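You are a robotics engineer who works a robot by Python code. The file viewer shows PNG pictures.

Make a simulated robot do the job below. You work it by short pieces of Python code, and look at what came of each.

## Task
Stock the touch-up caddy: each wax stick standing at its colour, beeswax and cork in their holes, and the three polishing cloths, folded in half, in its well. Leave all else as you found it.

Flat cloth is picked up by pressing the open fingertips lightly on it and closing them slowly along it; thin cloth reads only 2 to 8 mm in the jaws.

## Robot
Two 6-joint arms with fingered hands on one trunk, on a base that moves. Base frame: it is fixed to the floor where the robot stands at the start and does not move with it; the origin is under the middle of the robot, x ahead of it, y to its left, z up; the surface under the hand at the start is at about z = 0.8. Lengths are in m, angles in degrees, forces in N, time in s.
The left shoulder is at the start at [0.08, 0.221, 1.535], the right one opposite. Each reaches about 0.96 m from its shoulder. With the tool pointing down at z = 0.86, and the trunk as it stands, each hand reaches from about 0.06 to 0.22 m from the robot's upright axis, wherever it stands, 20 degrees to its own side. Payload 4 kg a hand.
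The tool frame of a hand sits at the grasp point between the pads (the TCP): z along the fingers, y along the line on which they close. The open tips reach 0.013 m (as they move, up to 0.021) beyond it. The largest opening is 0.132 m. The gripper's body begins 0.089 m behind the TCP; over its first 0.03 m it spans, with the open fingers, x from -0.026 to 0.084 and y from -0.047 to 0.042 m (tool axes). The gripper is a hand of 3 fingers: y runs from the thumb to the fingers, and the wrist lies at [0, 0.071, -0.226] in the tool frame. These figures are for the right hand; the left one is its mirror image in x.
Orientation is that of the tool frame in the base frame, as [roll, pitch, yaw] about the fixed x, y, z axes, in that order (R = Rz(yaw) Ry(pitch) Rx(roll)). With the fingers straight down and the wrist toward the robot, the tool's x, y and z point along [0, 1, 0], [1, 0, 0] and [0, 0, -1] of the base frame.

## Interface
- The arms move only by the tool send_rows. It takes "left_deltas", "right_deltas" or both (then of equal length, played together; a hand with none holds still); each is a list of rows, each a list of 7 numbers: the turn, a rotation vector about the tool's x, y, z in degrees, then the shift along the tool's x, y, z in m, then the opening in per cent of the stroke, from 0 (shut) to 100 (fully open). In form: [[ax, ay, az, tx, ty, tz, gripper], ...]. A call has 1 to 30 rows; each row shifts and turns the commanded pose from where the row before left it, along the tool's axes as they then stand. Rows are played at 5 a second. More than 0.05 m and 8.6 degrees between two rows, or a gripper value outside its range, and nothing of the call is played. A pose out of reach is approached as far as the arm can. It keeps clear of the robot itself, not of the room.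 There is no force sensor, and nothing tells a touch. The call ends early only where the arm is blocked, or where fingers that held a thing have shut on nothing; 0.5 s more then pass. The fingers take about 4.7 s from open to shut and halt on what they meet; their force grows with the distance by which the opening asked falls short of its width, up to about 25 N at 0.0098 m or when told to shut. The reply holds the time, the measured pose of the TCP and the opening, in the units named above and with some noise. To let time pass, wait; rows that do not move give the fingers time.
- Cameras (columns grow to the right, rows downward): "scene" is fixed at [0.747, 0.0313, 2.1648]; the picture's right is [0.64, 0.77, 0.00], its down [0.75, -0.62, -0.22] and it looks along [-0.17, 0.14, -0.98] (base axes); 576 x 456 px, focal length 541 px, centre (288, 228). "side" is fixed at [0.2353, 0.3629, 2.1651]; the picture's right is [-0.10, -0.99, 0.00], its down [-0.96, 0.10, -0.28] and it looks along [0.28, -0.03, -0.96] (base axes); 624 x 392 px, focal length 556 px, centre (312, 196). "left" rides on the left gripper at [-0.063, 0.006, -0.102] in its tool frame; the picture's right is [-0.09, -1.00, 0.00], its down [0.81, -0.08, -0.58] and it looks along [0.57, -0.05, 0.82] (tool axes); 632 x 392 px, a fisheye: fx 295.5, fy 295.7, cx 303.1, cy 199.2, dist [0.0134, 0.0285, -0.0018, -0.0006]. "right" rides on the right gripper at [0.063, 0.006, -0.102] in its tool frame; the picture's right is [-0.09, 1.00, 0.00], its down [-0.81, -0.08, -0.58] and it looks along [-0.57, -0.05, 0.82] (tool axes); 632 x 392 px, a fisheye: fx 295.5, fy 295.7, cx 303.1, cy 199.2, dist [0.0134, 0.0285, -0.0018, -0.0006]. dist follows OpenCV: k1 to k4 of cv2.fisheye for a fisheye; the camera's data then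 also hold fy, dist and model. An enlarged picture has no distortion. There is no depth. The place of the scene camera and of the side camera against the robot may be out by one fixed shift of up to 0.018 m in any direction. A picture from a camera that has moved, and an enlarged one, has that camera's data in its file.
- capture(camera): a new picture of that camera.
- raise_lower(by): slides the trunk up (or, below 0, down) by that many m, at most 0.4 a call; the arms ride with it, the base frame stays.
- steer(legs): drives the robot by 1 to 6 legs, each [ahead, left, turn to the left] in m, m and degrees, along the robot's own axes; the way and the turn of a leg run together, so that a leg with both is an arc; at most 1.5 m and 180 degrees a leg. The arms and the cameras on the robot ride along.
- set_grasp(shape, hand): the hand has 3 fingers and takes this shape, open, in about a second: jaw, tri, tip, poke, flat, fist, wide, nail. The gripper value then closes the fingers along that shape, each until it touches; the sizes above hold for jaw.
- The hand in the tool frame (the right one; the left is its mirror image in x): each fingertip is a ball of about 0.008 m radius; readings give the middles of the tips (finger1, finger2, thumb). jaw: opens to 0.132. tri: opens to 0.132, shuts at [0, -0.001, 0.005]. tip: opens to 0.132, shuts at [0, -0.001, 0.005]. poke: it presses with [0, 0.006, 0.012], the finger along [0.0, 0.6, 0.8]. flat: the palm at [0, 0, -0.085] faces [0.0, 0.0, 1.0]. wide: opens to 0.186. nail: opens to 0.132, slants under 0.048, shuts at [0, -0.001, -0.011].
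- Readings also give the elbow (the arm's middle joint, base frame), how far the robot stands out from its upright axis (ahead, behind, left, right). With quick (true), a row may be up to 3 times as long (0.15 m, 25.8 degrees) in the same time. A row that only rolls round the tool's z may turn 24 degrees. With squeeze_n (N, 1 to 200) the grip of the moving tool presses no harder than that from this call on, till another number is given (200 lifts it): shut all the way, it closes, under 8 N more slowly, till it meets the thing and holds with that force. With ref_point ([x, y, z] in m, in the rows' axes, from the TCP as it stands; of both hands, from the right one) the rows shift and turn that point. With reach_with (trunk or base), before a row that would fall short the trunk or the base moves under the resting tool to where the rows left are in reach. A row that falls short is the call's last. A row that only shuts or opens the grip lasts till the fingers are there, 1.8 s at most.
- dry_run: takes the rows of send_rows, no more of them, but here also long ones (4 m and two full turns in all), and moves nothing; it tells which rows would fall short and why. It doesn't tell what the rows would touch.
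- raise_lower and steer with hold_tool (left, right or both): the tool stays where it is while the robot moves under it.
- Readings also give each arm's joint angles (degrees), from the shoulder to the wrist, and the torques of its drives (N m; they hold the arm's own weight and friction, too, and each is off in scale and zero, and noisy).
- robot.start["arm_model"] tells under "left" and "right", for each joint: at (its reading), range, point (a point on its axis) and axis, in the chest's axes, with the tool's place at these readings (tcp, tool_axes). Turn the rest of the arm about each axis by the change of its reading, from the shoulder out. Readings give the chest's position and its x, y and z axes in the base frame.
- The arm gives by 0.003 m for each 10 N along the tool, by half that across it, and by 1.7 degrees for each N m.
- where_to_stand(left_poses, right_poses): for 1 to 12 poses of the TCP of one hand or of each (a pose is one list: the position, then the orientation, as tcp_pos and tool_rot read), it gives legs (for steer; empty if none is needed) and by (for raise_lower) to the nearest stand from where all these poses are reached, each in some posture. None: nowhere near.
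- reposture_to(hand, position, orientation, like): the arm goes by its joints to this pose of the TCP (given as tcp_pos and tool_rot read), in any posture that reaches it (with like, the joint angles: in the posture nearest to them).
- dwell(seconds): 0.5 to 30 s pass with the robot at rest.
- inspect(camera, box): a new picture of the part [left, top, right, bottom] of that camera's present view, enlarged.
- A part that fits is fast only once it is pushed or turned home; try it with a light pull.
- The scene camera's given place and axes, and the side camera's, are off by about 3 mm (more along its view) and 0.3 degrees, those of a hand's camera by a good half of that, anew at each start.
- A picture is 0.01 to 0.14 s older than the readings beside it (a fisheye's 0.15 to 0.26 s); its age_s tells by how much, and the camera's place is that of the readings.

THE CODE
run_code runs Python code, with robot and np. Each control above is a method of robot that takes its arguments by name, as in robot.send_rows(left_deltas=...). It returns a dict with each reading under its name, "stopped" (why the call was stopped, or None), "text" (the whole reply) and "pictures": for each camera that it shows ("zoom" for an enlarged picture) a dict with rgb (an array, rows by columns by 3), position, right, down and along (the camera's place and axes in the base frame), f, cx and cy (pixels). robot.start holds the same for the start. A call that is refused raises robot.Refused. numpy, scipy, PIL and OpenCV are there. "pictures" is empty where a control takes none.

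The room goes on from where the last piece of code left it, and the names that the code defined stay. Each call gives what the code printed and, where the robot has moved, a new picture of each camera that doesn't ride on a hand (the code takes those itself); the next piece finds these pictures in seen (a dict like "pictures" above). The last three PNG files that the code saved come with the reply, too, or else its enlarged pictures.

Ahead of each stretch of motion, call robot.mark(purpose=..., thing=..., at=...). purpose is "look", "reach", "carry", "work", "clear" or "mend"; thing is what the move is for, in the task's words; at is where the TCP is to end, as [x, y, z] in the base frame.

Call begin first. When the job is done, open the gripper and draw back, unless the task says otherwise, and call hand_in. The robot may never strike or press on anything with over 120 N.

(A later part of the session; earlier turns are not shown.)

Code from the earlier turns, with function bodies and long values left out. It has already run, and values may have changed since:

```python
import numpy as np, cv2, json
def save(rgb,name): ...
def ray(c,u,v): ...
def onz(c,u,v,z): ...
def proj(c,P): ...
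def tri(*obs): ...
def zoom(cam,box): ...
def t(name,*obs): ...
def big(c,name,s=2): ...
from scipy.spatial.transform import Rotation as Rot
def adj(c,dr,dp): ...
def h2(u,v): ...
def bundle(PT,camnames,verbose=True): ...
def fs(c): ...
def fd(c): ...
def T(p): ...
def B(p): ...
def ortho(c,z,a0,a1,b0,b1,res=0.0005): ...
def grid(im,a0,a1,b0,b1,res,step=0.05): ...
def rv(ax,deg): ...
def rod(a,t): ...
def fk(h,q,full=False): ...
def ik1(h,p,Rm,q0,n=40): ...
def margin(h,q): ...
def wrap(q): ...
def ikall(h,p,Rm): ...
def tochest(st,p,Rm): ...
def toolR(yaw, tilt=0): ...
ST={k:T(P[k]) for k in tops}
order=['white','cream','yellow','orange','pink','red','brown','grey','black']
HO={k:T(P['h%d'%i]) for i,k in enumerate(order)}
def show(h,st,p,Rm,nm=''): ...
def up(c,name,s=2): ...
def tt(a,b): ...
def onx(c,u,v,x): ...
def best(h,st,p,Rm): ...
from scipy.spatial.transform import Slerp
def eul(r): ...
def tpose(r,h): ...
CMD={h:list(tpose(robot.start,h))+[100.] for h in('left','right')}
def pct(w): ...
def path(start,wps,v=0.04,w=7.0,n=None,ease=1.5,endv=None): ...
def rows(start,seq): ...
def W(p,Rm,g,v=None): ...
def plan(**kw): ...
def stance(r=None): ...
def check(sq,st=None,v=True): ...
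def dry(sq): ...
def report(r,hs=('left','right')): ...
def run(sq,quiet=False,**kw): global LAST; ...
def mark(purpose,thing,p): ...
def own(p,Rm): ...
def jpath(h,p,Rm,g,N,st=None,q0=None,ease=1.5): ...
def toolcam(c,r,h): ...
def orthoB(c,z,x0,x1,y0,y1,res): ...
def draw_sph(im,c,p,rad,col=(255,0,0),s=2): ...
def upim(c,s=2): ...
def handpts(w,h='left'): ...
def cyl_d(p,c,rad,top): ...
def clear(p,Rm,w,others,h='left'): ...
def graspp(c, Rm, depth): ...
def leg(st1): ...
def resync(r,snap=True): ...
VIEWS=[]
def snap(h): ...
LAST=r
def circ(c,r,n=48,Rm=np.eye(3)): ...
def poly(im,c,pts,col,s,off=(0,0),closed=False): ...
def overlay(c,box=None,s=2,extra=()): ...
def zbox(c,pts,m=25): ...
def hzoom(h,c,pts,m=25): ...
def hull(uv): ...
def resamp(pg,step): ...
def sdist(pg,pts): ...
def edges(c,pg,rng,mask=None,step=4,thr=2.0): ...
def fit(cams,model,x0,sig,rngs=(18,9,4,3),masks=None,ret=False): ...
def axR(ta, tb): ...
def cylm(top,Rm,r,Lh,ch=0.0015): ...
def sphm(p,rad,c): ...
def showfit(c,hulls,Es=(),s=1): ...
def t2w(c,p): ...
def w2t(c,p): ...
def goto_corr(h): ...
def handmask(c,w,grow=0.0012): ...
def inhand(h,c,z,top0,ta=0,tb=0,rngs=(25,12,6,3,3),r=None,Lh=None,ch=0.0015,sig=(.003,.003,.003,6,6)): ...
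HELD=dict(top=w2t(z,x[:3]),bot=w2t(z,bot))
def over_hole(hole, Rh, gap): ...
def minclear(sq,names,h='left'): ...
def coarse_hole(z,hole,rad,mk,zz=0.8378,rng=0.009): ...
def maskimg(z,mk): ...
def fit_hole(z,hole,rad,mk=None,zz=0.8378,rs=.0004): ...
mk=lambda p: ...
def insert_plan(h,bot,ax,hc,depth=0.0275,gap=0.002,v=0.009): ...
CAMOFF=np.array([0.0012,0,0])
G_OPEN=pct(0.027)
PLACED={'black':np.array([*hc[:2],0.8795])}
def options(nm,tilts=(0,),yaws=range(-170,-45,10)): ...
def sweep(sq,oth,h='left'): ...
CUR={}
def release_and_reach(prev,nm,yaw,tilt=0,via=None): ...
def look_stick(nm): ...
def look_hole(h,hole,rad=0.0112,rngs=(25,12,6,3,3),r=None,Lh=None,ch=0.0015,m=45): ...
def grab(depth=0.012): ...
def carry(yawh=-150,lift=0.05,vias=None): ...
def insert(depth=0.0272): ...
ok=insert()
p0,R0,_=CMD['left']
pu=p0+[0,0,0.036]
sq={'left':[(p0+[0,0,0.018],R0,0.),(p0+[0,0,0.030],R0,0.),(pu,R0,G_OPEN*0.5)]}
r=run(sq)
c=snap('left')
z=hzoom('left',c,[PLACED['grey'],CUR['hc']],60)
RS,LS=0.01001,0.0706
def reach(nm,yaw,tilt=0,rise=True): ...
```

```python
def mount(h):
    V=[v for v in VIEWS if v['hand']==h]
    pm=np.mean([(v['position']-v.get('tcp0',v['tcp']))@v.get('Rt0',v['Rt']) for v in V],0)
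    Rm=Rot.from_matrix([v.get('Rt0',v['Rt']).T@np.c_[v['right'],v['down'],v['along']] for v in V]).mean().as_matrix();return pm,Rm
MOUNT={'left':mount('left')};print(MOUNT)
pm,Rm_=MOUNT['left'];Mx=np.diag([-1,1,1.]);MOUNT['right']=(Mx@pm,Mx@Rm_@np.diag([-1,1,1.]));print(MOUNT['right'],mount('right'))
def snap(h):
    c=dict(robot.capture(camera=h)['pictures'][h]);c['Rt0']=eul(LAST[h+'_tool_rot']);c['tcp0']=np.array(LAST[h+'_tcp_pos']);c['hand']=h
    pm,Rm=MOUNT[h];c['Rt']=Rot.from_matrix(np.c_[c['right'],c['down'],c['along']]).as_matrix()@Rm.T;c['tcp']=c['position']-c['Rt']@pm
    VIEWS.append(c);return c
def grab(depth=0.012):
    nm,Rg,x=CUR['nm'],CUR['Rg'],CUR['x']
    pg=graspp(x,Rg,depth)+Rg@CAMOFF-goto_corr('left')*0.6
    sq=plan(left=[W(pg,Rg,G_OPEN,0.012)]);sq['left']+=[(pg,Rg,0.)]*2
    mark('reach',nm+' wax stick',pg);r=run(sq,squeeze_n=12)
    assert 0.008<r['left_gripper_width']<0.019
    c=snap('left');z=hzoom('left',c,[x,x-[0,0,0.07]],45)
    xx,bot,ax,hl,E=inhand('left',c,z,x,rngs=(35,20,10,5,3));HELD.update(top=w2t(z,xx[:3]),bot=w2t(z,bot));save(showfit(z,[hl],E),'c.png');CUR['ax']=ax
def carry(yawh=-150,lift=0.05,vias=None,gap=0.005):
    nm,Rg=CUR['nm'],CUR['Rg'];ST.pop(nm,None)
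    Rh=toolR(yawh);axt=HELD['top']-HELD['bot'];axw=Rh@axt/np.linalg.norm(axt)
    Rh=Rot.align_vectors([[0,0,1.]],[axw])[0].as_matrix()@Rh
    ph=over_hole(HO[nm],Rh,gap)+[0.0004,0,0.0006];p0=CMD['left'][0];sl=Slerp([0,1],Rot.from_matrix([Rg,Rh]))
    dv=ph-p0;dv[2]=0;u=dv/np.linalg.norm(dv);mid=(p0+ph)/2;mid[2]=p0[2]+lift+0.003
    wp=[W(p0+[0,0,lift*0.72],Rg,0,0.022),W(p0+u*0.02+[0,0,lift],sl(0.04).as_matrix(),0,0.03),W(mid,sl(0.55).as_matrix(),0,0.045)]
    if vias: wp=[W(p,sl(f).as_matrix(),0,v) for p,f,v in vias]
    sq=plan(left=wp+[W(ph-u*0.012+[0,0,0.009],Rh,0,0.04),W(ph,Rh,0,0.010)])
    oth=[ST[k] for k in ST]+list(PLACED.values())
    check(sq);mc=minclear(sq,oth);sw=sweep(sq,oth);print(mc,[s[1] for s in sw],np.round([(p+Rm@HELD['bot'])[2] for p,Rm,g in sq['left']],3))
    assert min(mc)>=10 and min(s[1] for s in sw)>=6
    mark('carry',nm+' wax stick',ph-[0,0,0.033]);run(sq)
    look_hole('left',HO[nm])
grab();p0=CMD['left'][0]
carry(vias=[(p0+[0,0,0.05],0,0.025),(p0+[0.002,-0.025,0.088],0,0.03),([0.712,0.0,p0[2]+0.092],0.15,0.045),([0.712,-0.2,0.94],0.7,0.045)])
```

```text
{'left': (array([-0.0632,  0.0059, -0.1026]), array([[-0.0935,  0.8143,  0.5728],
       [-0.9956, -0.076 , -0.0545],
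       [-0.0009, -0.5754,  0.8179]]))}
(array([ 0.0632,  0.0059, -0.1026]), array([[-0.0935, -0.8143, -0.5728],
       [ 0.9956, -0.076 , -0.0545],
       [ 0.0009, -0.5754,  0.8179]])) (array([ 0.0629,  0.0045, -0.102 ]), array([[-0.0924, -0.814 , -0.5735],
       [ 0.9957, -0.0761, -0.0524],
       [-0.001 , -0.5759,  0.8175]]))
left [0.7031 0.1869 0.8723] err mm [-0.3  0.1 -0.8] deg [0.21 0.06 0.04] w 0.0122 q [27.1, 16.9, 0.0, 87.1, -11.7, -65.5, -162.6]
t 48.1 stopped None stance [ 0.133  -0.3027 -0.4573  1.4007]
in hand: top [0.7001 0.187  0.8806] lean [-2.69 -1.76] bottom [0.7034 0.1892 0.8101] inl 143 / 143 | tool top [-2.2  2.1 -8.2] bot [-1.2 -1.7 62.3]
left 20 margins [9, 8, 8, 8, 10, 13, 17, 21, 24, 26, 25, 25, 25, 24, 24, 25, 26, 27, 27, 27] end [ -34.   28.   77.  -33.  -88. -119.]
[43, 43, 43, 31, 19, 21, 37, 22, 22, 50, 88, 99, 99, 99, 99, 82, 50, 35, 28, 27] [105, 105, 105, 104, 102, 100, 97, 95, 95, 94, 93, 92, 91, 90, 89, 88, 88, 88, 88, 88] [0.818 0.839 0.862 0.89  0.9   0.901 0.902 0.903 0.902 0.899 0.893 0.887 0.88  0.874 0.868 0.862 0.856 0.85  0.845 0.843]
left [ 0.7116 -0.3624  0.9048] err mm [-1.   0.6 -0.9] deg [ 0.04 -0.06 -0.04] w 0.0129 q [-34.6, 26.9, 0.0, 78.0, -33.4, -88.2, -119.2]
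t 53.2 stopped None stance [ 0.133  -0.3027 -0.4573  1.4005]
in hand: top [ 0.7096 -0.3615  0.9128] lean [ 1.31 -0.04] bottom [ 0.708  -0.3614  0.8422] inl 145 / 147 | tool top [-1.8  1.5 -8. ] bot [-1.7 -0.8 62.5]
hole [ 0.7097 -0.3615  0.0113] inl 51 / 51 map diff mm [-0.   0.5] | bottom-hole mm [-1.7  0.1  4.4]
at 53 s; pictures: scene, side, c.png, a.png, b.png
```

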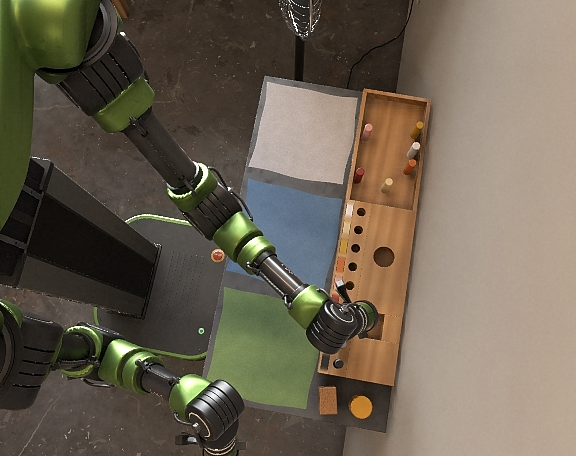

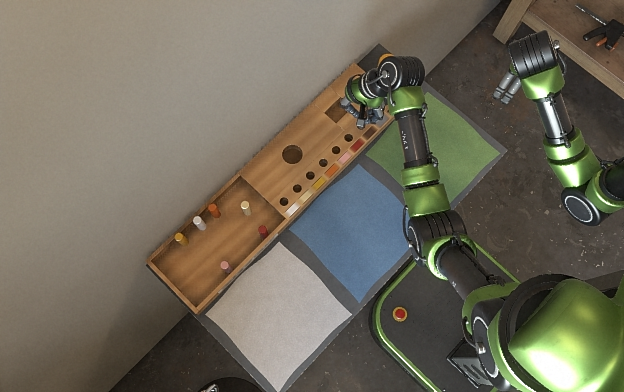

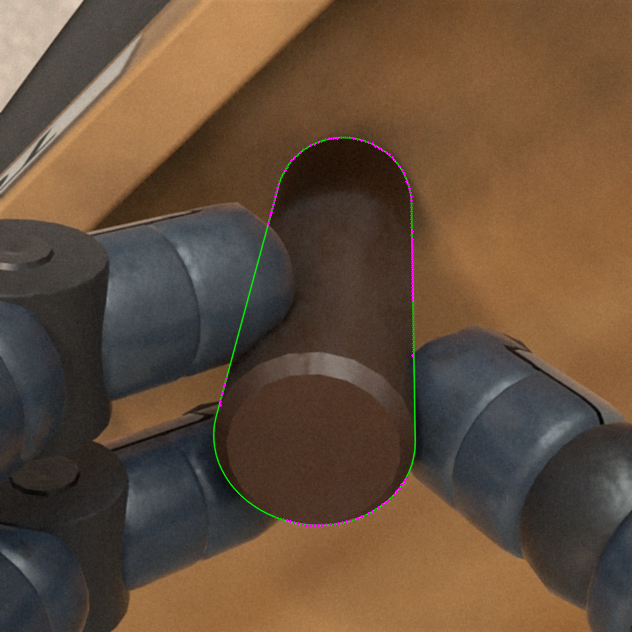

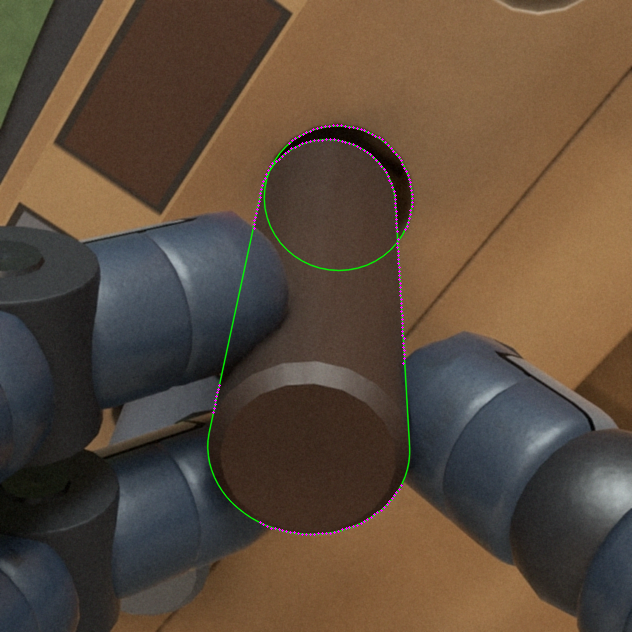

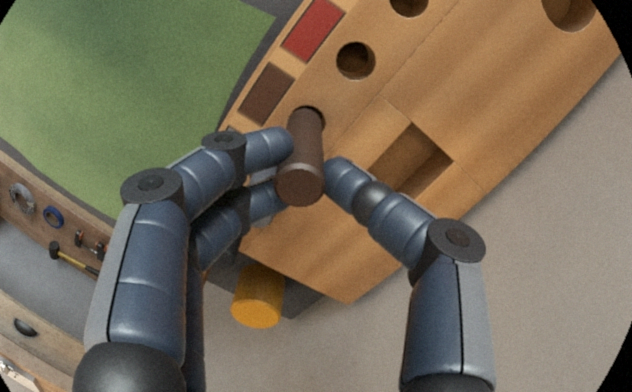

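```python
print(LAST['left_fingertips'])
def align(gap=0.0022):
    nm=CUR['nm'];p1,p2,Rn=insert_plan('left',CUR['bot'],CUR['ax'],CUR['hc'],0.027,gap)
    mark('carry',nm+' wax stick',p2);run({'left':[((p1+CMD['left'][0])/2,Slerp([0,1],Rot.from_matrix([CMD['left'][1],Rn]))(0.5).as_matrix(),0.),(p1,Rn,0.)]})
    print(LAST['left_fingertips']);look_hole('left',CUR['hc'])
align()
```

```text
[[-0.0123, 0.0127, 0.005], [0.0122, 0.0109, 0.0045], [-0.0002, -0.0157, 0.0026]]
left [ 0.7122 -0.362   0.9022] err mm [-0.6  1.  -1.4] deg [ 0.27  0.32 -0.04] w 0.0129 q [-34.8, 26.5, 0.0, 78.1, -34.2, -87.4, -118.6]
t 54.0 stopped None stance [ 0.133  -0.3027 -0.4573  1.4005]
[[-0.0123, 0.0127, 0.005], [0.0122, 0.0109, 0.0045], [-0.0002, -0.0157, 0.0026]]
in hand: top [ 0.7102 -0.3612  0.91  ] lean [ 0.54 -0.64] bottom [ 0.7095 -0.3604  0.8394] inl 131 / 148 | tool top [-1.7  1.5 -8. ] bot [-2.  -0.8 62.6]
hole [ 0.7104 -0.3626  0.0112] inl 11 / 11 map diff mm [ 0.7 -1.1] | bottom-hole mm [-0.9  2.2  1.6]
at 54 s; pictures: scene, side, a.png, b.png
```

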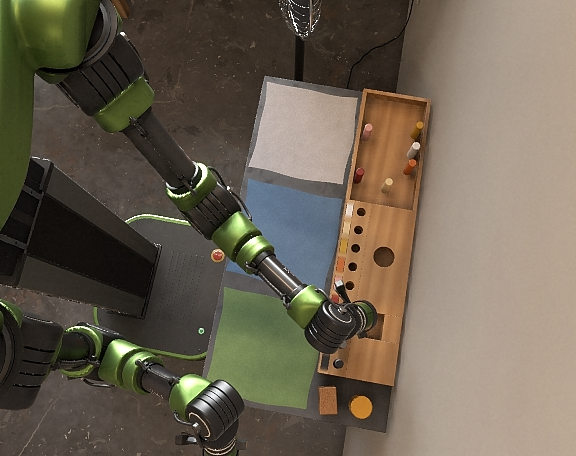

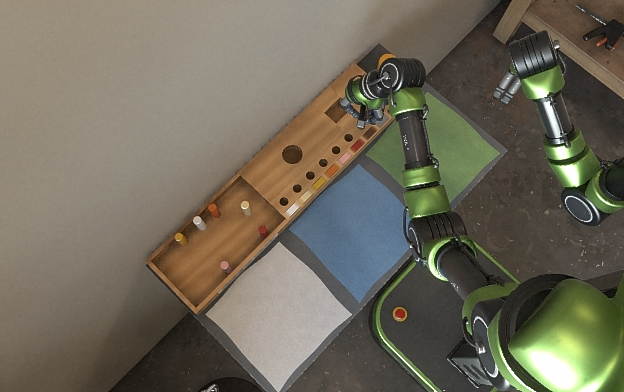

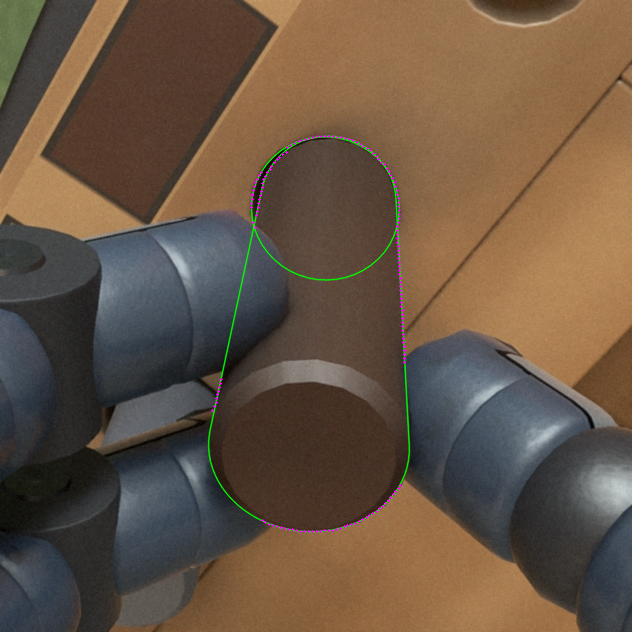

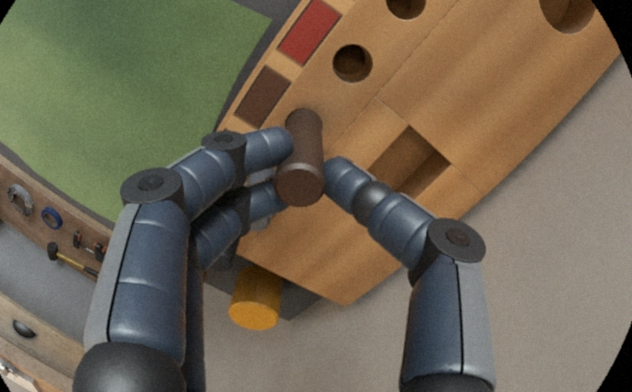

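```python
PITCH=0.0472
def ref_hole(c,guess):
    z=hzoom('left',c,[guess],32);y,inf=fit_hole(z,guess,0.0112,rs=0.0003);return y,inf
y,inf=ref_hole(VIEWS[-1],HO['red']);print(y,inf['inl'],inf['n'],'->',y[:2]-[0,PITCH],'bottom-hole',(CUR['bot'][:2]-y[:2]+[0,PITCH])*1000)
```

```text
[ 0.7105 -0.3158  0.0112] 239 266 -> [ 0.7105 -0.363 ] bottom-hole [-1.0305  2.5962]
at 54 s; pictures: 111_zoom.png
```

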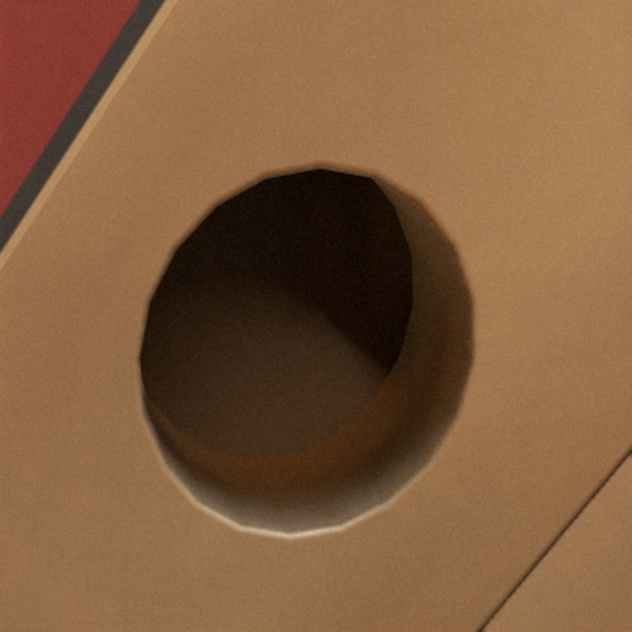

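```python
def settle(s=0.5):
    global LAST
    LAST=robot.dwell(seconds=s);report(LAST,['left'])
settle();print(LAST['left_fingertips'])
look_hole('left',HO['brown'])
y,inf=ref_hole(VIEWS[-1],HO['red']);print(y,inf['inl'],inf['n'],'->',y[:2]-[0,PITCH],'bottom-hole',(CUR['bot'][:2]-y[:2]+[0,PITCH])*1000, VIEWS[-1]['age_s'])
```

```text
left [ 0.7122 -0.3621  0.9021] err mm [-0.6  0.9 -1.5] deg [ 0.32  0.23 -0.04] w 0.0129 q [-34.9, 26.4, 0.0, 78.2, -34.3, -87.3, -118.6]
t 54.5 stopped None stance [ 0.133  -0.3027 -0.4573  1.4006]
[[-0.0123, 0.0127, 0.005], [0.0122, 0.0109, 0.0045], [-0.0002, -0.0157, 0.0026]]
in hand: top [ 0.7101 -0.3611  0.9102] lean [ 0.35 -0.42] bottom [ 0.7096 -0.3606  0.8396] inl 132 / 148 | tool top [-1.9  1.5 -8.2] bot [-1.9 -0.8 62.4]
hole [ 0.7102 -0.3632  0.0112] inl 17 / 17 map diff mm [ 0.5 -1.2] | bottom-hole mm [-0.6  2.6  1.8]
[ 0.7104 -0.3159  0.0112] 241 274 -> [ 0.7104 -0.3631] bottom-hole [-0.7489  2.5008] 0.248
at 54 s; pictures: scene, side, a.png, b.png
```

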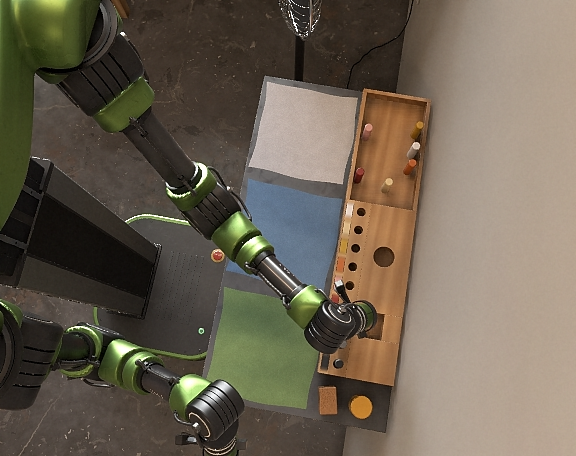

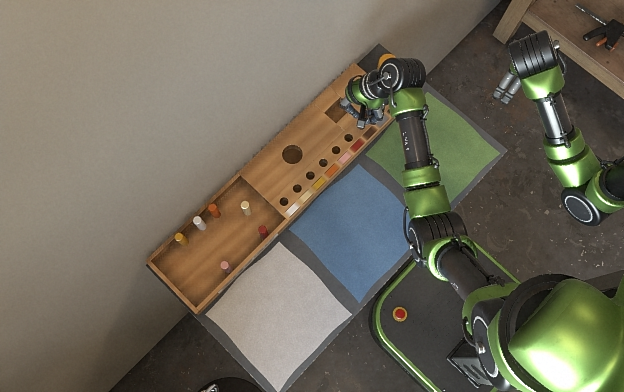

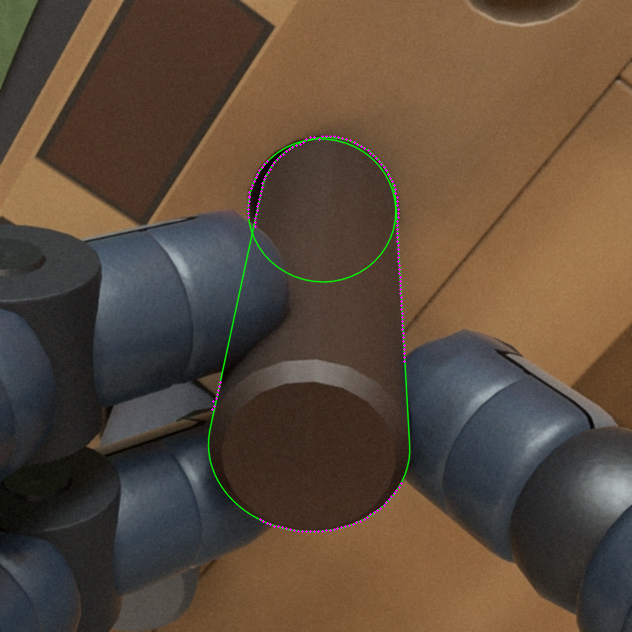

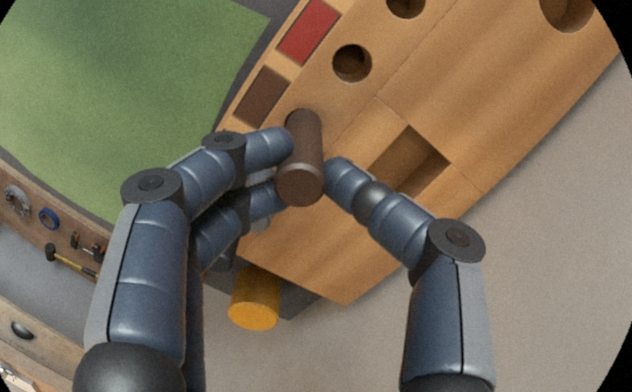

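```python
NEXT={order[i]:order[i-1] for i in range(1,9)}
def measure():
    nm=CUR['nm'];look_hole('left',HO[nm])
    if nm in NEXT and NEXT[nm] not in PLACED:
        y,inf=ref_hole(VIEWS[-1],HO[NEXT[nm]]);h2_=np.array([y[0],y[1]-PITCH,0.8378]);print('by next hole',h2_,inf['inl'],inf['n'])
        if np.linalg.norm(h2_-CUR['hc'])<0.0012: CUR['hc']=(CUR['hc']+h2_)/2
        else: print('DISAGREE');CUR['hc']=h2_
    CUR['off']=CUR['bot']-CUR['hc'];print('offset mm',np.round(CUR['off']*1000,1));return CUR['off']
def shift():
    p0,R0,g=CMD['left'];d=CUR['off'];p1=p0-[d[0],d[1],max(d[2]-0.002,0)]
    mark('carry',CUR['nm']+' wax stick',p1-[0,0,0.029]);run({'left':[(p1,R0,0.)]});settle();return measure()
CUR['off']=np.array([-0.0007,0.0025,0.0018]);shift()
```

```text
left [ 0.7136 -0.365   0.9024] err mm [ 0.   0.5 -1.2] deg [ 0.32  0.23 -0.04] w 0.0129 q [-35.0, 26.9, 0.0, 77.5, -34.3, -87.2, -118.3]
t 55.1 stopped None stance [ 0.133  -0.3027 -0.4573  1.4006]
left [ 0.7131 -0.3648  0.9025] err mm [-0.5  0.7 -1.1] deg [ 0.32  0.23 -0.04] w 0.0129 q [-35.0, 26.8, 0.0, 77.6, -34.3, -87.3, -118.3]
t 55.6 stopped None stance [ 0.133  -0.3027 -0.4573  1.4006]
in hand: top [ 0.7108 -0.3637  0.9107] lean [ 0.29 -0.24] bottom [ 0.7105 -0.3633  0.8401] inl 139 / 143 | tool top [-2.   1.5 -8.3] bot [-1.8 -0.8 62.2]
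hole [ 0.7102 -0.363   0.0113] inl 63 / 63 map diff mm [ 0.5 -1.1] | bottom-hole mm [ 0.3 -0.3  2.3]
by next hole [ 0.7103 -0.363   0.8378] 245 273
offset mm [ 0.2 -0.3  2.3]
at 56 s; pictures: scene, side, a.png, b.png
```

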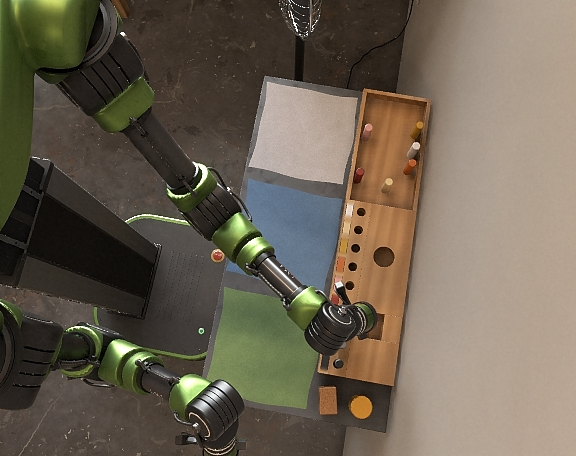

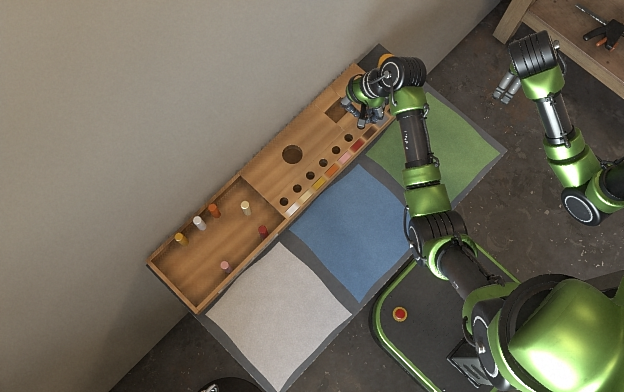

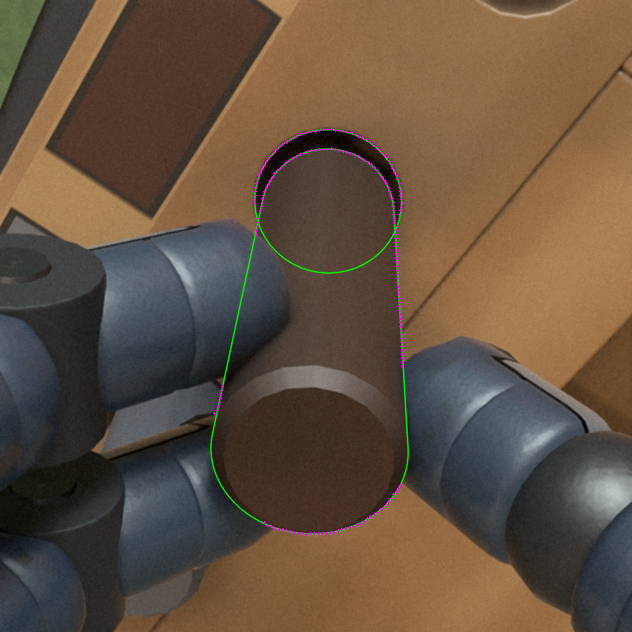

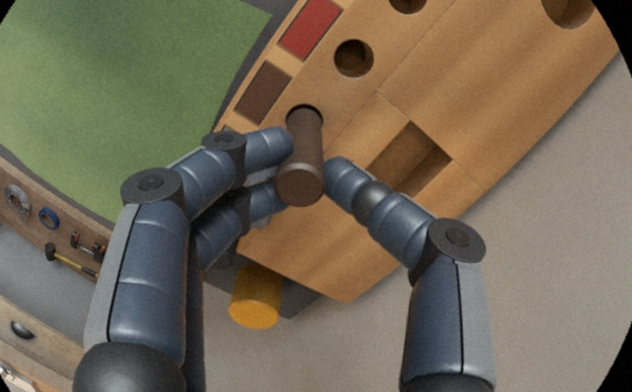

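```python
def slipcheck():
    c=snap('left');top=t2w(c,HELD['top']);bot=t2w(c,HELD['bot']);z=hzoom('left',c,[top,bot],40)
    Rm=Rot.align_vectors([top-bot],[[0,0,1]])[0].as_matrix()
    hm=handmask(z,LAST['left_gripper_width']);v0=proj(z,B(top-[0,0,0.02]))[0,1]
    x,inf=fit([z],lambda x,c:cylm(x,Rm,RS,0.03),top,[.002,.002,.003],(25,12,6,3),[lambda p:hm(p)|(p[:,1]<v0)])
    print('top now',x,'slip mm',np.round((x-top)*1000,1),inf['inl'],inf['n'],'w',LAST['left_gripper_width'])
    save(showfit(z,[cylm(top,Rm,RS,LS)],inf['E']),'c.png')
    return np.linalg.norm(x-top)<0.003 and inf['inl']>25 and LAST['left_gripper_width']>0.009
def insert(depth=0.0272):
    nm=CUR['nm'];p0,R0,_=CMD['left'];d=CUR['off'];pe=p0-d;pf=pe-[0,0,depth]
    mark('carry',nm+' wax stick',pf)
    pre=[(pe+[0,0,max(d[2]*0.6,0.002)],R0,0.),(pe+[0,0,0.001],R0,0.)] if np.hypot(d[0],d[1])>0.0007 else [(pe+[0,0,d[2]*0.3],R0,0.)]
    run({'left':pre+[(pe-[0,0,zz],R0,0.) for zz in (0.0015,0.004,0.007)]})
    if not slipcheck(): return False
    run({'left':[(pe-[0,0,zz],R0,0.) for zz in (0.012,0.019,0.025,depth)]})
    if not slipcheck(): return False
    PLACED[nm]=np.array([*CUR['hc'][:2],0.8795]);dd=CUR['hc']-HO[nm]
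    for k in HO:
        if k not in PLACED: HO[k]=HO[k]+dd
    return True
def release():
    p0,R0,_=CMD['left'];mark('clear',CUR['nm']+' wax stick',[*p0[:2],0.90]);run({'left':[(p0,R0,G_OPEN)]},quiet=True)
print(insert());options('red')
```

```text
left [ 0.7131 -0.3646  0.893 ] err mm [-0.2  0.6 -1.3] deg [ 0.32  0.23 -0.04] w 0.0129 q [-35.0, 26.6, 0.0, 76.3, -34.4, -86.1, -117.5]
t 57.0 stopped None stance [ 0.133  -0.3027 -0.4573  1.4006]
top now [ 0.7111 -0.3637  0.9012] slip mm [ 0.  -0.  -0.1] 54 54 w 0.0129
left [ 0.7126 -0.3641  0.873 ] err mm [-0.8  1.  -1.1] deg [ 0.32  0.23 -0.04] w 0.0129 q [-35.0, 26.2, 0.0, 73.6, -34.5, -83.5, -115.8]
t 58.2 stopped None stance [ 0.133  -0.3027 -0.4573  1.4006]
top now [ 0.7106 -0.3632  0.8813] slip mm [ 0.   0.  -0.1] 54 54 w 0.0129
True
red 0 [(-170, 22, 99, -99), (-160, 27, 102, 3), (-150, 33, 106, 15), (-140, 40, 111, 26), (-130, 46, 118, 36), (-120, 52, 121, 32), (-110, 52, 121, 27), (-100, 48, 112, 21), (-90, 44, 100, 16), (-80, 40, 88, 10), (-70, 34, 76, 4), (-60, 28, 66, -1), (-50, 23, 56, -6)]
at 58 s; pictures: scene, side, c.png
```

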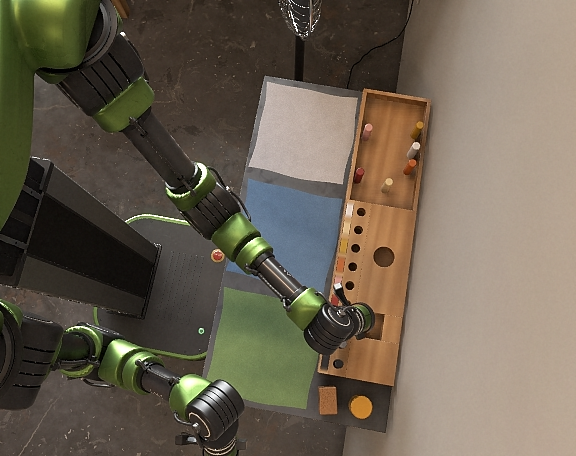

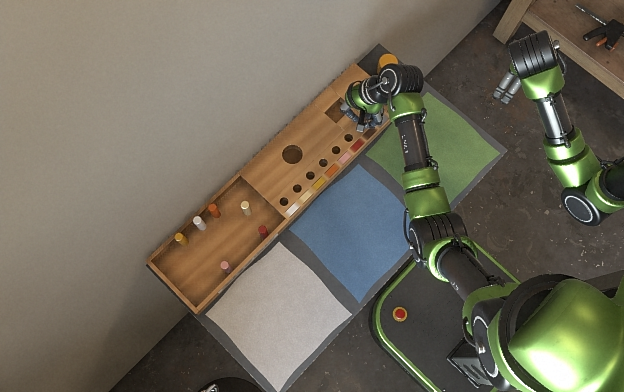

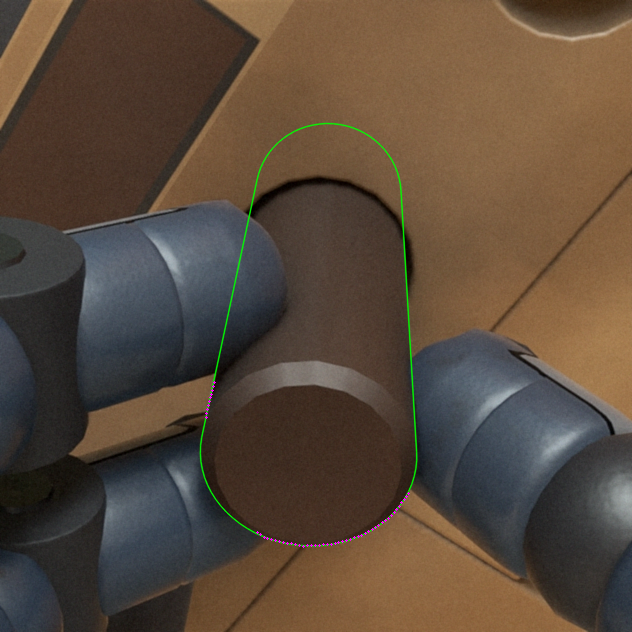

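```python
def look_stick0(nm,_f=look_stick):
    settle();return _f(nm)
look_stick=look_stick0
def carry(yawh=-150,lift=0.05,vias=None,gap=0.0045,relax=0.65):
    nm,Rg=CUR['nm'],CUR['Rg'];ST.pop(nm,None)
    Rh=toolR(yawh);axt=HELD['top']-HELD['bot'];axt/=np.linalg.norm(axt)
    if axt[2]<-np.cos(np.radians(4)):  # the small lean from closing eases a little in the air
        axt=relax*axt+(1-relax)*np.array([0,0,-1.]);axt/=np.linalg.norm(axt);g_=HELD['top']+(HELD['bot']-HELD['top'])*0.17;HELD.update(top=g_+axt*0.012,bot=g_-axt*(LS-0.012))
    Rh=Rot.align_vectors([[0,0,1.]],[Rh@axt])[0].as_matrix()@Rh
    ph=over_hole(HO[nm],Rh,gap)+[0.0005,-0.0007,0.001];p0=CMD['left'][0];sl=Slerp([0,1],Rot.from_matrix([Rg,Rh]))
    dv=ph-p0;dv[2]=0;u=dv/np.linalg.norm(dv);mid=(p0+ph)/2;mid[2]=p0[2]+lift+0.003
    wp=[W(p0+[0,0,lift*0.72],Rg,0,0.022),W(p0+u*0.02+[0,0,lift],sl(0.04).as_matrix(),0,0.03),W(mid,sl(0.55).as_matrix(),0,0.045)]
    if vias: wp=[W(p,sl(f).as_matrix(),0,v) for p,f,v in vias]
    sq=plan(left=wp+[W(ph-u*0.010+[0,0,0.011],Rh,0,0.035),W(ph,Rh,0,0.008)])
    oth=[ST[k] for k in ST]+list(PLACED.values())
    check(sq);mc=minclear(sq,oth);sw=sweep(sq,oth);print(mc,[s[1] for s in sw],np.round([(p+Rm@HELD['bot'])[2] for p,Rm,g in sq['left']],3))
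    assert min(mc)>=10 and min(s[1] for s in sw)>=6
    mark('carry',nm+' wax stick',ph-[0,0,0.032]);run(sq,quiet=True);settle();print(LAST['left_fingertips'])
    return measure()
def insert(depth=0.0272):
    nm=CUR['nm'];p0,R0,_=CMD['left'];d=CUR['off'];ax=CUR['ax'];pe=p0-d;pf=pe-ax*depth
    assert ax[2]>np.cos(np.radians(2.2))
    mark('carry',nm+' wax stick',pf)
    pre=[(pe+ax*max(d[2]*0.6,0.002),R0,0.),(pe+ax*0.001,R0,0.)] if np.hypot(d[0],d[1])>0.0007 else [(pe+ax*d[2]*0.3,R0,0.)]
    run({'left':pre+[(pe-ax*zz,R0,0.) for zz in (0.0015,0.004,0.007)]},quiet=True)
    if not slipcheck(): return False
    run({'left':[(pe-ax*zz,R0,0.) for zz in (0.012,0.019,0.025,depth)]})
    if not slipcheck(): return False
    PLACED[nm]=np.array([*CUR['hc'][:2],0.8795]);dd=CUR['hc']-HO[nm]
    for k in HO:
        if k not in PLACED: HO[k]=HO[k]+dd
    return True
release();reach('red',-145)
assert np.linalg.norm(CUR['x']-ST['red'])<0.005
grab();carry()
```

```text
left 13 margins [31, 29, 27, 26, 26, 27, 28, 30, 27, 24, 21, 19, 19] end [   7.    9.  103.  -18.  -76. -153.]
[(4, 82), (9, 82), (22, 84), (35, 86), (69, 89), (99, 92), (99, 95), (99, 98), (69, 101), (37, 104), (22, 106), (15, 107), (13, 107)]
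left [0.6916 0.0078 0.9016] err mm [-0.4  0.8 -0.4] deg [ 0.25  0.17 -0.16] w 0.0282 q [6.9, 7.9, 0.0, 104.2, -18.5, -76.4, -153.2]
t 63.3 stopped None stance [ 0.133  -0.3027 -0.4573  1.4007]
left [0.6917 0.0076 0.9017] err mm [-0.3  0.6 -0.3] deg [ 0.25  0.17 -0.16] w 0.0282 q [6.9, 7.9, 0.0, 104.2, -18.6, -76.4, -153.1]
t 63.8 stopped None stance [ 0.133  -0.3027 -0.4573  1.4007]
red top [0.6894 0.0094 0.8802] moved mm [-0.5  2.5 -0.1] inl 202 / 224
left [0.6915 0.0093 0.8725] err mm [-0.2  0.2 -0.7] deg [ 0.25  0.17 -0.16] w 0.0133 q [7.1, 6.9, 0.0, 100.5, -18.9, -71.9, -151.8]
t 66.3 stopped None stance [ 0.133  -0.3027 -0.4573  1.4006]
in hand: top [0.6892 0.0086 0.8808] lean [-1.8  -1.52] bottom [0.6914 0.0105 0.8102] inl 135 / 143 | tool top [-0.7  2.1 -8.5] bot [-0.5 -0.8 62. ]
left 14 margins [20, 19, 19, 22, 26, 30, 29, 28, 27, 27, 27, 28, 28, 29] end [ -30.   23.   84.  -33.  -86. -123.]
[54, 54, 52, 55, 78, 99, 99, 99, 95, 61, 39, 31, 27, 26] [112, 112, 112, 109, 106, 102, 99, 96, 93, 91, 89, 89, 88, 88] [0.819 0.838 0.858 0.862 0.863 0.864 0.864 0.863 0.861 0.858 0.855 0.851 0.846 0.843]
left [ 0.7119 -0.3156  0.9049] err mm [-0.9  0.9 -0.4] deg [-0.15  0.13 -0.06] w 0.0136 q [-30.7, 22.0, 0.0, 85.4, -33.0, -87.0, -123.2]
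t 70.9 stopped None stance [ 0.133  -0.3027 -0.4573  1.4007]
[[-0.0119, 0.0119, 0.0054], [0.0121, 0.0132, 0.0052], [0.0004, -0.0143, 0.0021]]
in hand: top [ 0.7096 -0.316   0.914 ] lean [-0.25 -0.65] bottom [ 0.7099 -0.3152  0.8434] inl 141 / 147 | tool top [-0.7  2.2 -9. ] bot [-1.2 -0.4 61.6]
hole [ 0.7103 -0.3163  0.0113] inl 58 / 58 map diff mm [-0.1 -0.2] | bottom-hole mm [-0.4  1.1  5.6]
by next hole [ 0.7104 -0.3162  0.8378] 240 272
offset mm [-0.4  1.1  5.6]
at 71 s; pictures: scene, side, c.png, a.png, b.png
```

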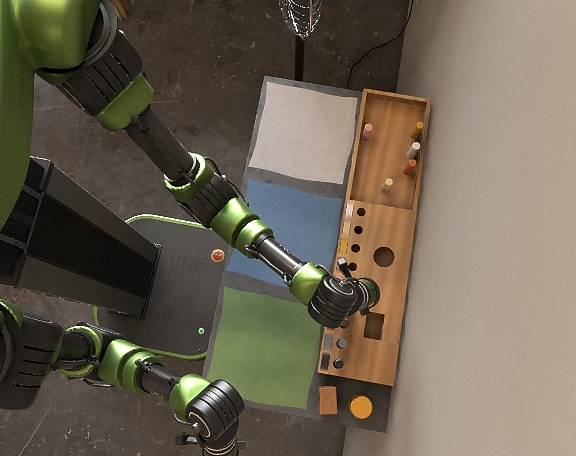

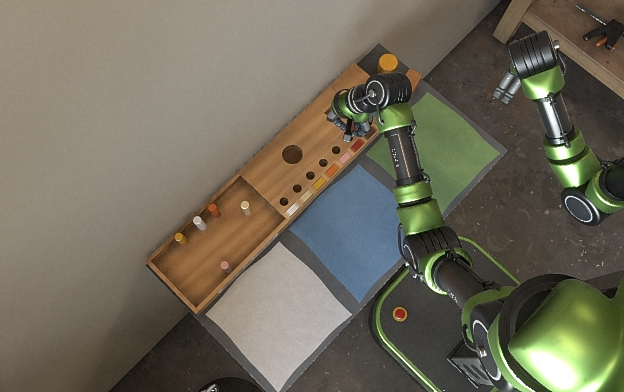

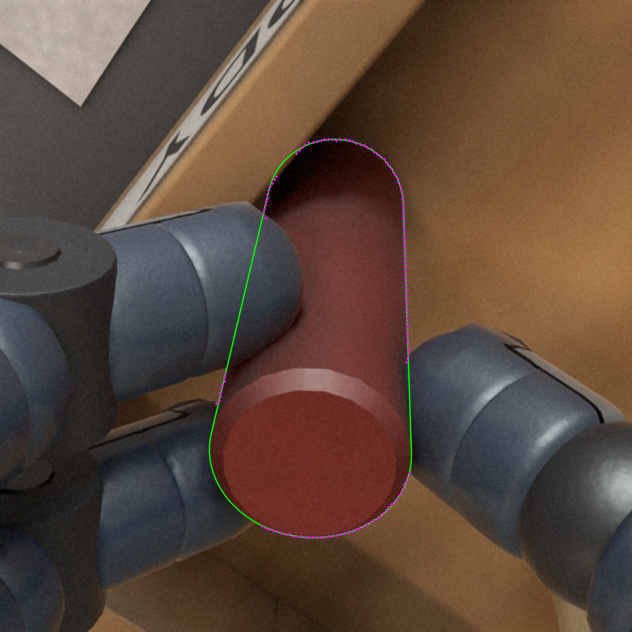

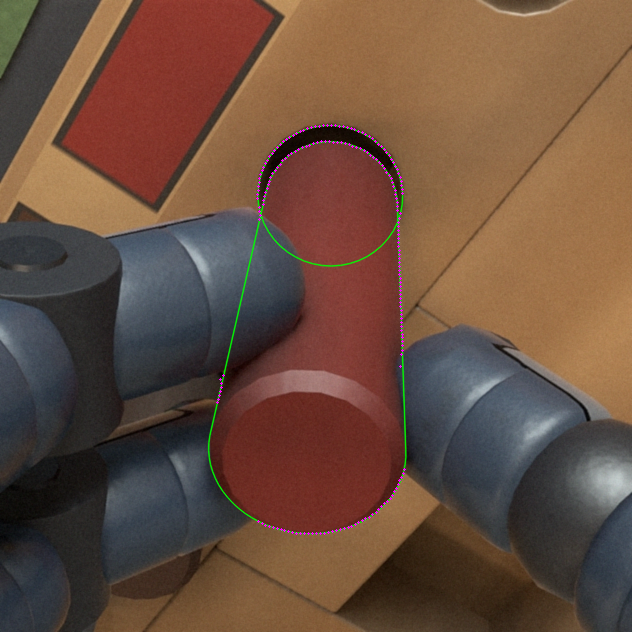

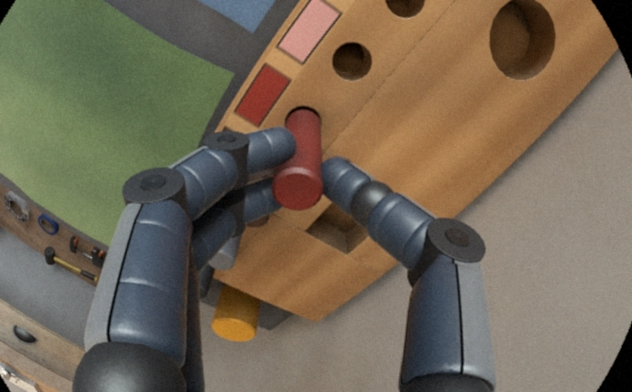

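```python
assert insert()
release();reach('pink',-135)
assert np.linalg.norm(CUR['x']-ST['pink'])<0.005
grab();carry()
```

```text
top now [ 0.7105 -0.3178  0.9006] slip mm [ 0.1 -0.2 -0.4] 58 58 w 0.0136
left [ 0.7128 -0.3166  0.872 ] err mm [-0.5  0.6 -0.6] deg [-0.15  0.13 -0.06] w 0.0136 q [-30.8, 21.5, 0.0, 80.7, -33.3, -82.7, -120.2]
t 73.5 stopped None stance [ 0.133  -0.3027 -0.4573  1.4007]
top now [ 0.7106 -0.3172  0.8807] slip mm [ 0.1 -0.2 -0.4] 56 57 w 0.0136
left 15 margins [32, 30, 28, 27, 27, 28, 29, 30, 28, 25, 22, 19, 18, 16, 16] end [  21.   14.   96.  -16.  -73. -156.]
[(4, 83), (8, 83), (21, 84), (31, 85), (61, 88), (99, 90), (99, 93), (75, 96), (50, 98), (46, 101), (63, 104), (33, 106), (20, 108), (15, 109), (13, 109)]
left [0.6961 0.1283 0.9014] err mm [-0.1  1.  -0.6] deg [-0.14  0.14  0.04] w 0.0272 q [20.8, 13.5, 0.0, 96.9, -16.2, -73.8, -155.8]
t 78.9 stopped None stance [ 0.133  -0.3027 -0.4573  1.4007]
left [0.6962 0.1274 0.9014] err mm [ 0.1  0.1 -0.6] deg [-0.07  0.21  0.04] w 0.0272 q [20.7, 13.5, 0.0, 96.9, -16.3, -73.8, -155.8]
t 79.4 stopped None stance [ 0.133  -0.3027 -0.4573  1.4007]
pink top [0.6935 0.1287 0.8781] moved mm [-0.5  1.8 -2.3] inl 186 / 222
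left [0.6956 0.1293 0.8728] err mm [ 0.1  0.3 -0.6] deg [-0.14  0.14  0.04] w 0.0119 q [20.9, 12.6, 0.0, 93.2, -16.6, -69.4, -154.6]
t 82.5 stopped None stance [ 0.133  -0.3027 -0.4573  1.4007]
in hand: top [0.691  0.1275 0.8809] lean [-2.83 -2.22] bottom [0.6944 0.1303 0.8104] inl 123 / 142 | tool top [-2.   4.4 -8. ] bot [-1.4 -0.2 62.4]
left 16 margins [17, 16, 16, 18, 20, 23, 26, 29, 29, 28, 28, 28, 28, 28, 29, 29] end [ -25.   20.   88.  -30.  -86. -128.]
[99, 99, 99, 96, 64, 45, 55, 81, 99, 99, 89, 58, 39, 31, 27, 26] [114, 114, 113, 111, 108, 104, 101, 98, 95, 92, 89, 87, 86, 86, 86, 86] [0.819 0.838 0.857 0.862 0.863 0.864 0.864 0.864 0.863 0.862 0.86  0.858 0.855 0.851 0.846 0.843]
left [ 0.7149 -0.2705  0.9051] err mm [-0.1 -0.8 -0.6] deg [-0.1   0.14  0.05] w 0.0122 q [-25.8, 19.6, 0.0, 89.2, -30.6, -86.5, -128.0]
t 86.8 stopped None stance [ 0.133  -0.3027 -0.4573  1.4007]
[[-0.0123, 0.0148, 0.0047], [0.0128, 0.0139, 0.005], [0.0007, -0.0119, 0.0044]]
in hand: top [ 0.7109 -0.2717  0.9119] lean [-0.51 -0.5 ] bottom [ 0.7115 -0.2711  0.8413] inl 126 / 136 | tool top [-0.9  4.2 -6.7] bot [-0.7  0.2 63.7]
hole [ 0.7103 -0.2693  0.0113] inl 65 / 65 map diff mm [ 0.1 -0.2] | bottom-hole mm [ 1.2 -1.7  3.5]
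by next hole [ 0.7105 -0.2692  0.8378] 239 271
offset mm [ 1.1 -1.8  3.5]
at 87 s; pictures: scene, side, c.png, a.png, b.png
```

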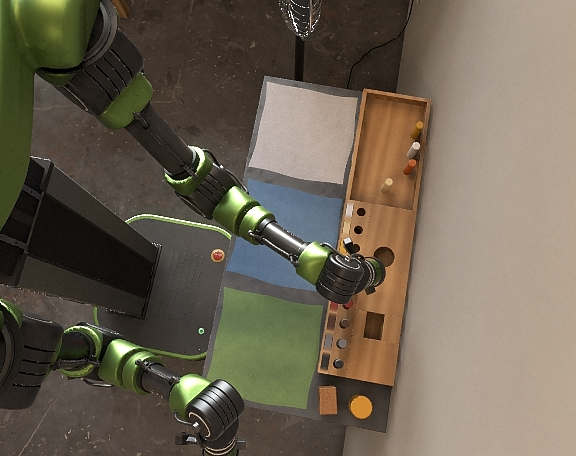

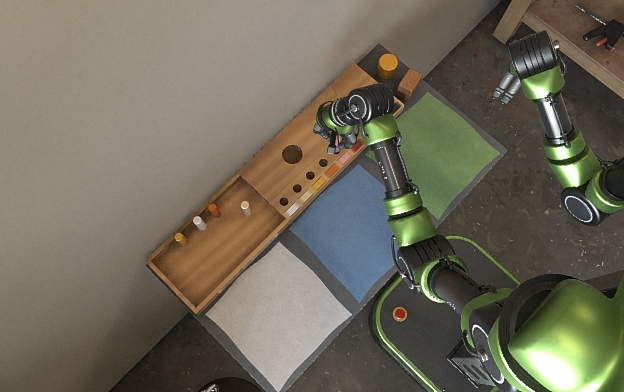

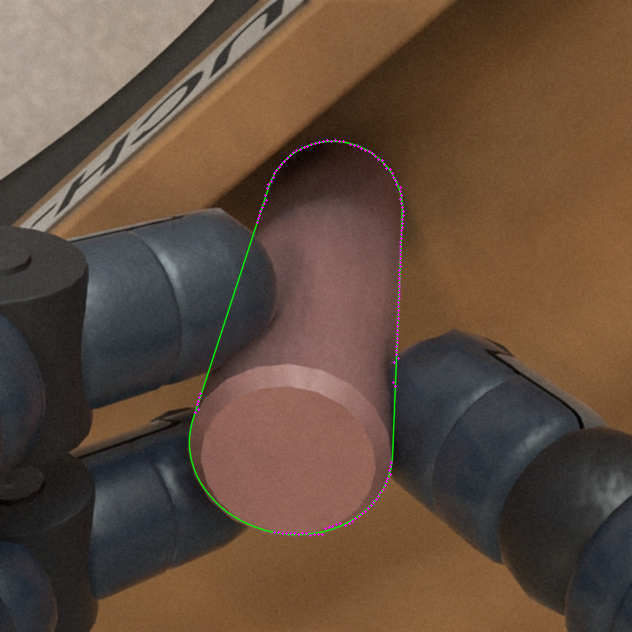

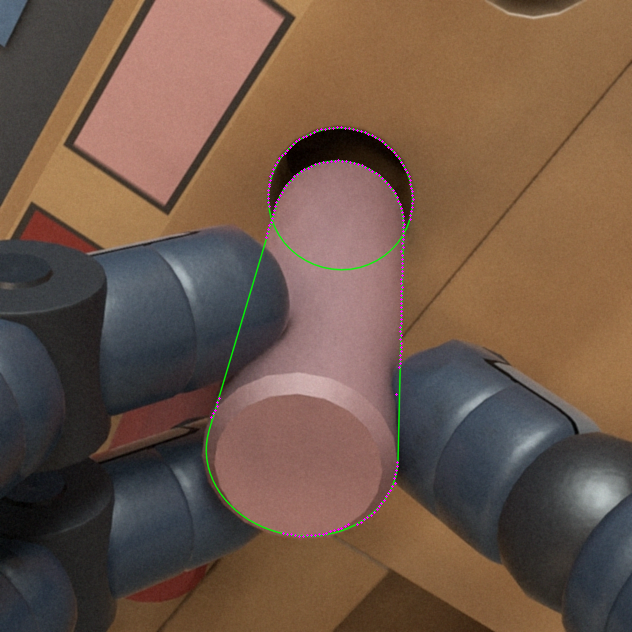

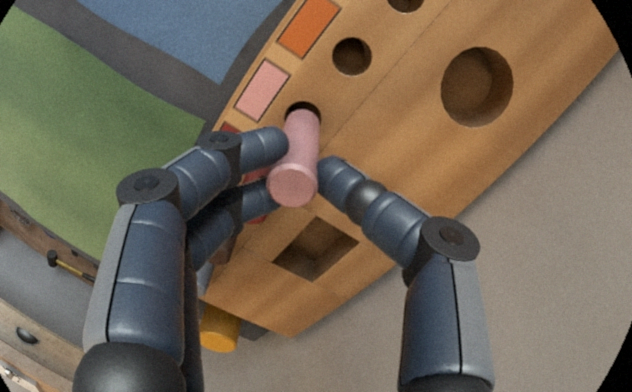

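```python
def handmask(c,w,grow=0.0004):
    hp=handpts(w,c['hand'])[:-5].copy();ft=np.array(LAST[c['hand']+'_fingertips'])
    n=18;hp[:n,1]+=(ft[np.argmin(ft[:2,0]),1]-(w/2+0.008));hp[n:2*n,1]+=(ft[np.argmax(ft[:2,0]),1]-(w/2+0.008));hp[2*n:,1]+=ft[2,1]+w/2+0.009;hp[:,0]-=0.001 if c['hand']=='left' else 0
    pw=B(t2w(c,hp[:,:3]));uv=proj(c,pw);d=np.linalg.norm(pw-c['position'],axis=1);rad=c['f']*(hp[:,3]+grow)/d
    return lambda p:(np.linalg.norm(p[:,None]-uv[None],axis=2)<rad[None]).any(1)
z=CUR['z'];c=VIEWS[-1]
top0=t2w(z,[-0.0016,0.0042,-0.0083])
m=lambda x,c:cylm(x[:3],axR(x[3],x[4]),RS+x[5],LS)
for sg in (0.002,0.0002):
    x,inf=fit([z],m,[*top0,0,0,0],[.002,.002,sg,3,3,0.00008],(8,5,3,3),[handmask(z,0.012)])
    bot=x[:3]-axR(x[3],x[4])[:,2]*LS;print(x,inf['inl'],inf['n'],w2t(z,x[:3])*1000,(bot-CUR['hc'])*1000)
save(showfit(z,[m(x,z)],inf['E'],2),'a.png')
```

```text
[ 0.7113 -0.2723  0.911  -0.3361 -0.7625  0.0001] 130 139 [-0.1475  4.1128 -5.7823] [ 1.2955 -2.1285  2.5618]
[ 0.7111 -0.2719  0.9116 -0.4251 -0.6042  0.    ] 130 139 [-0.6021  4.1326 -6.4149] [ 1.1862 -1.9293  3.1958]
at 87 s; pictures: a.png
```

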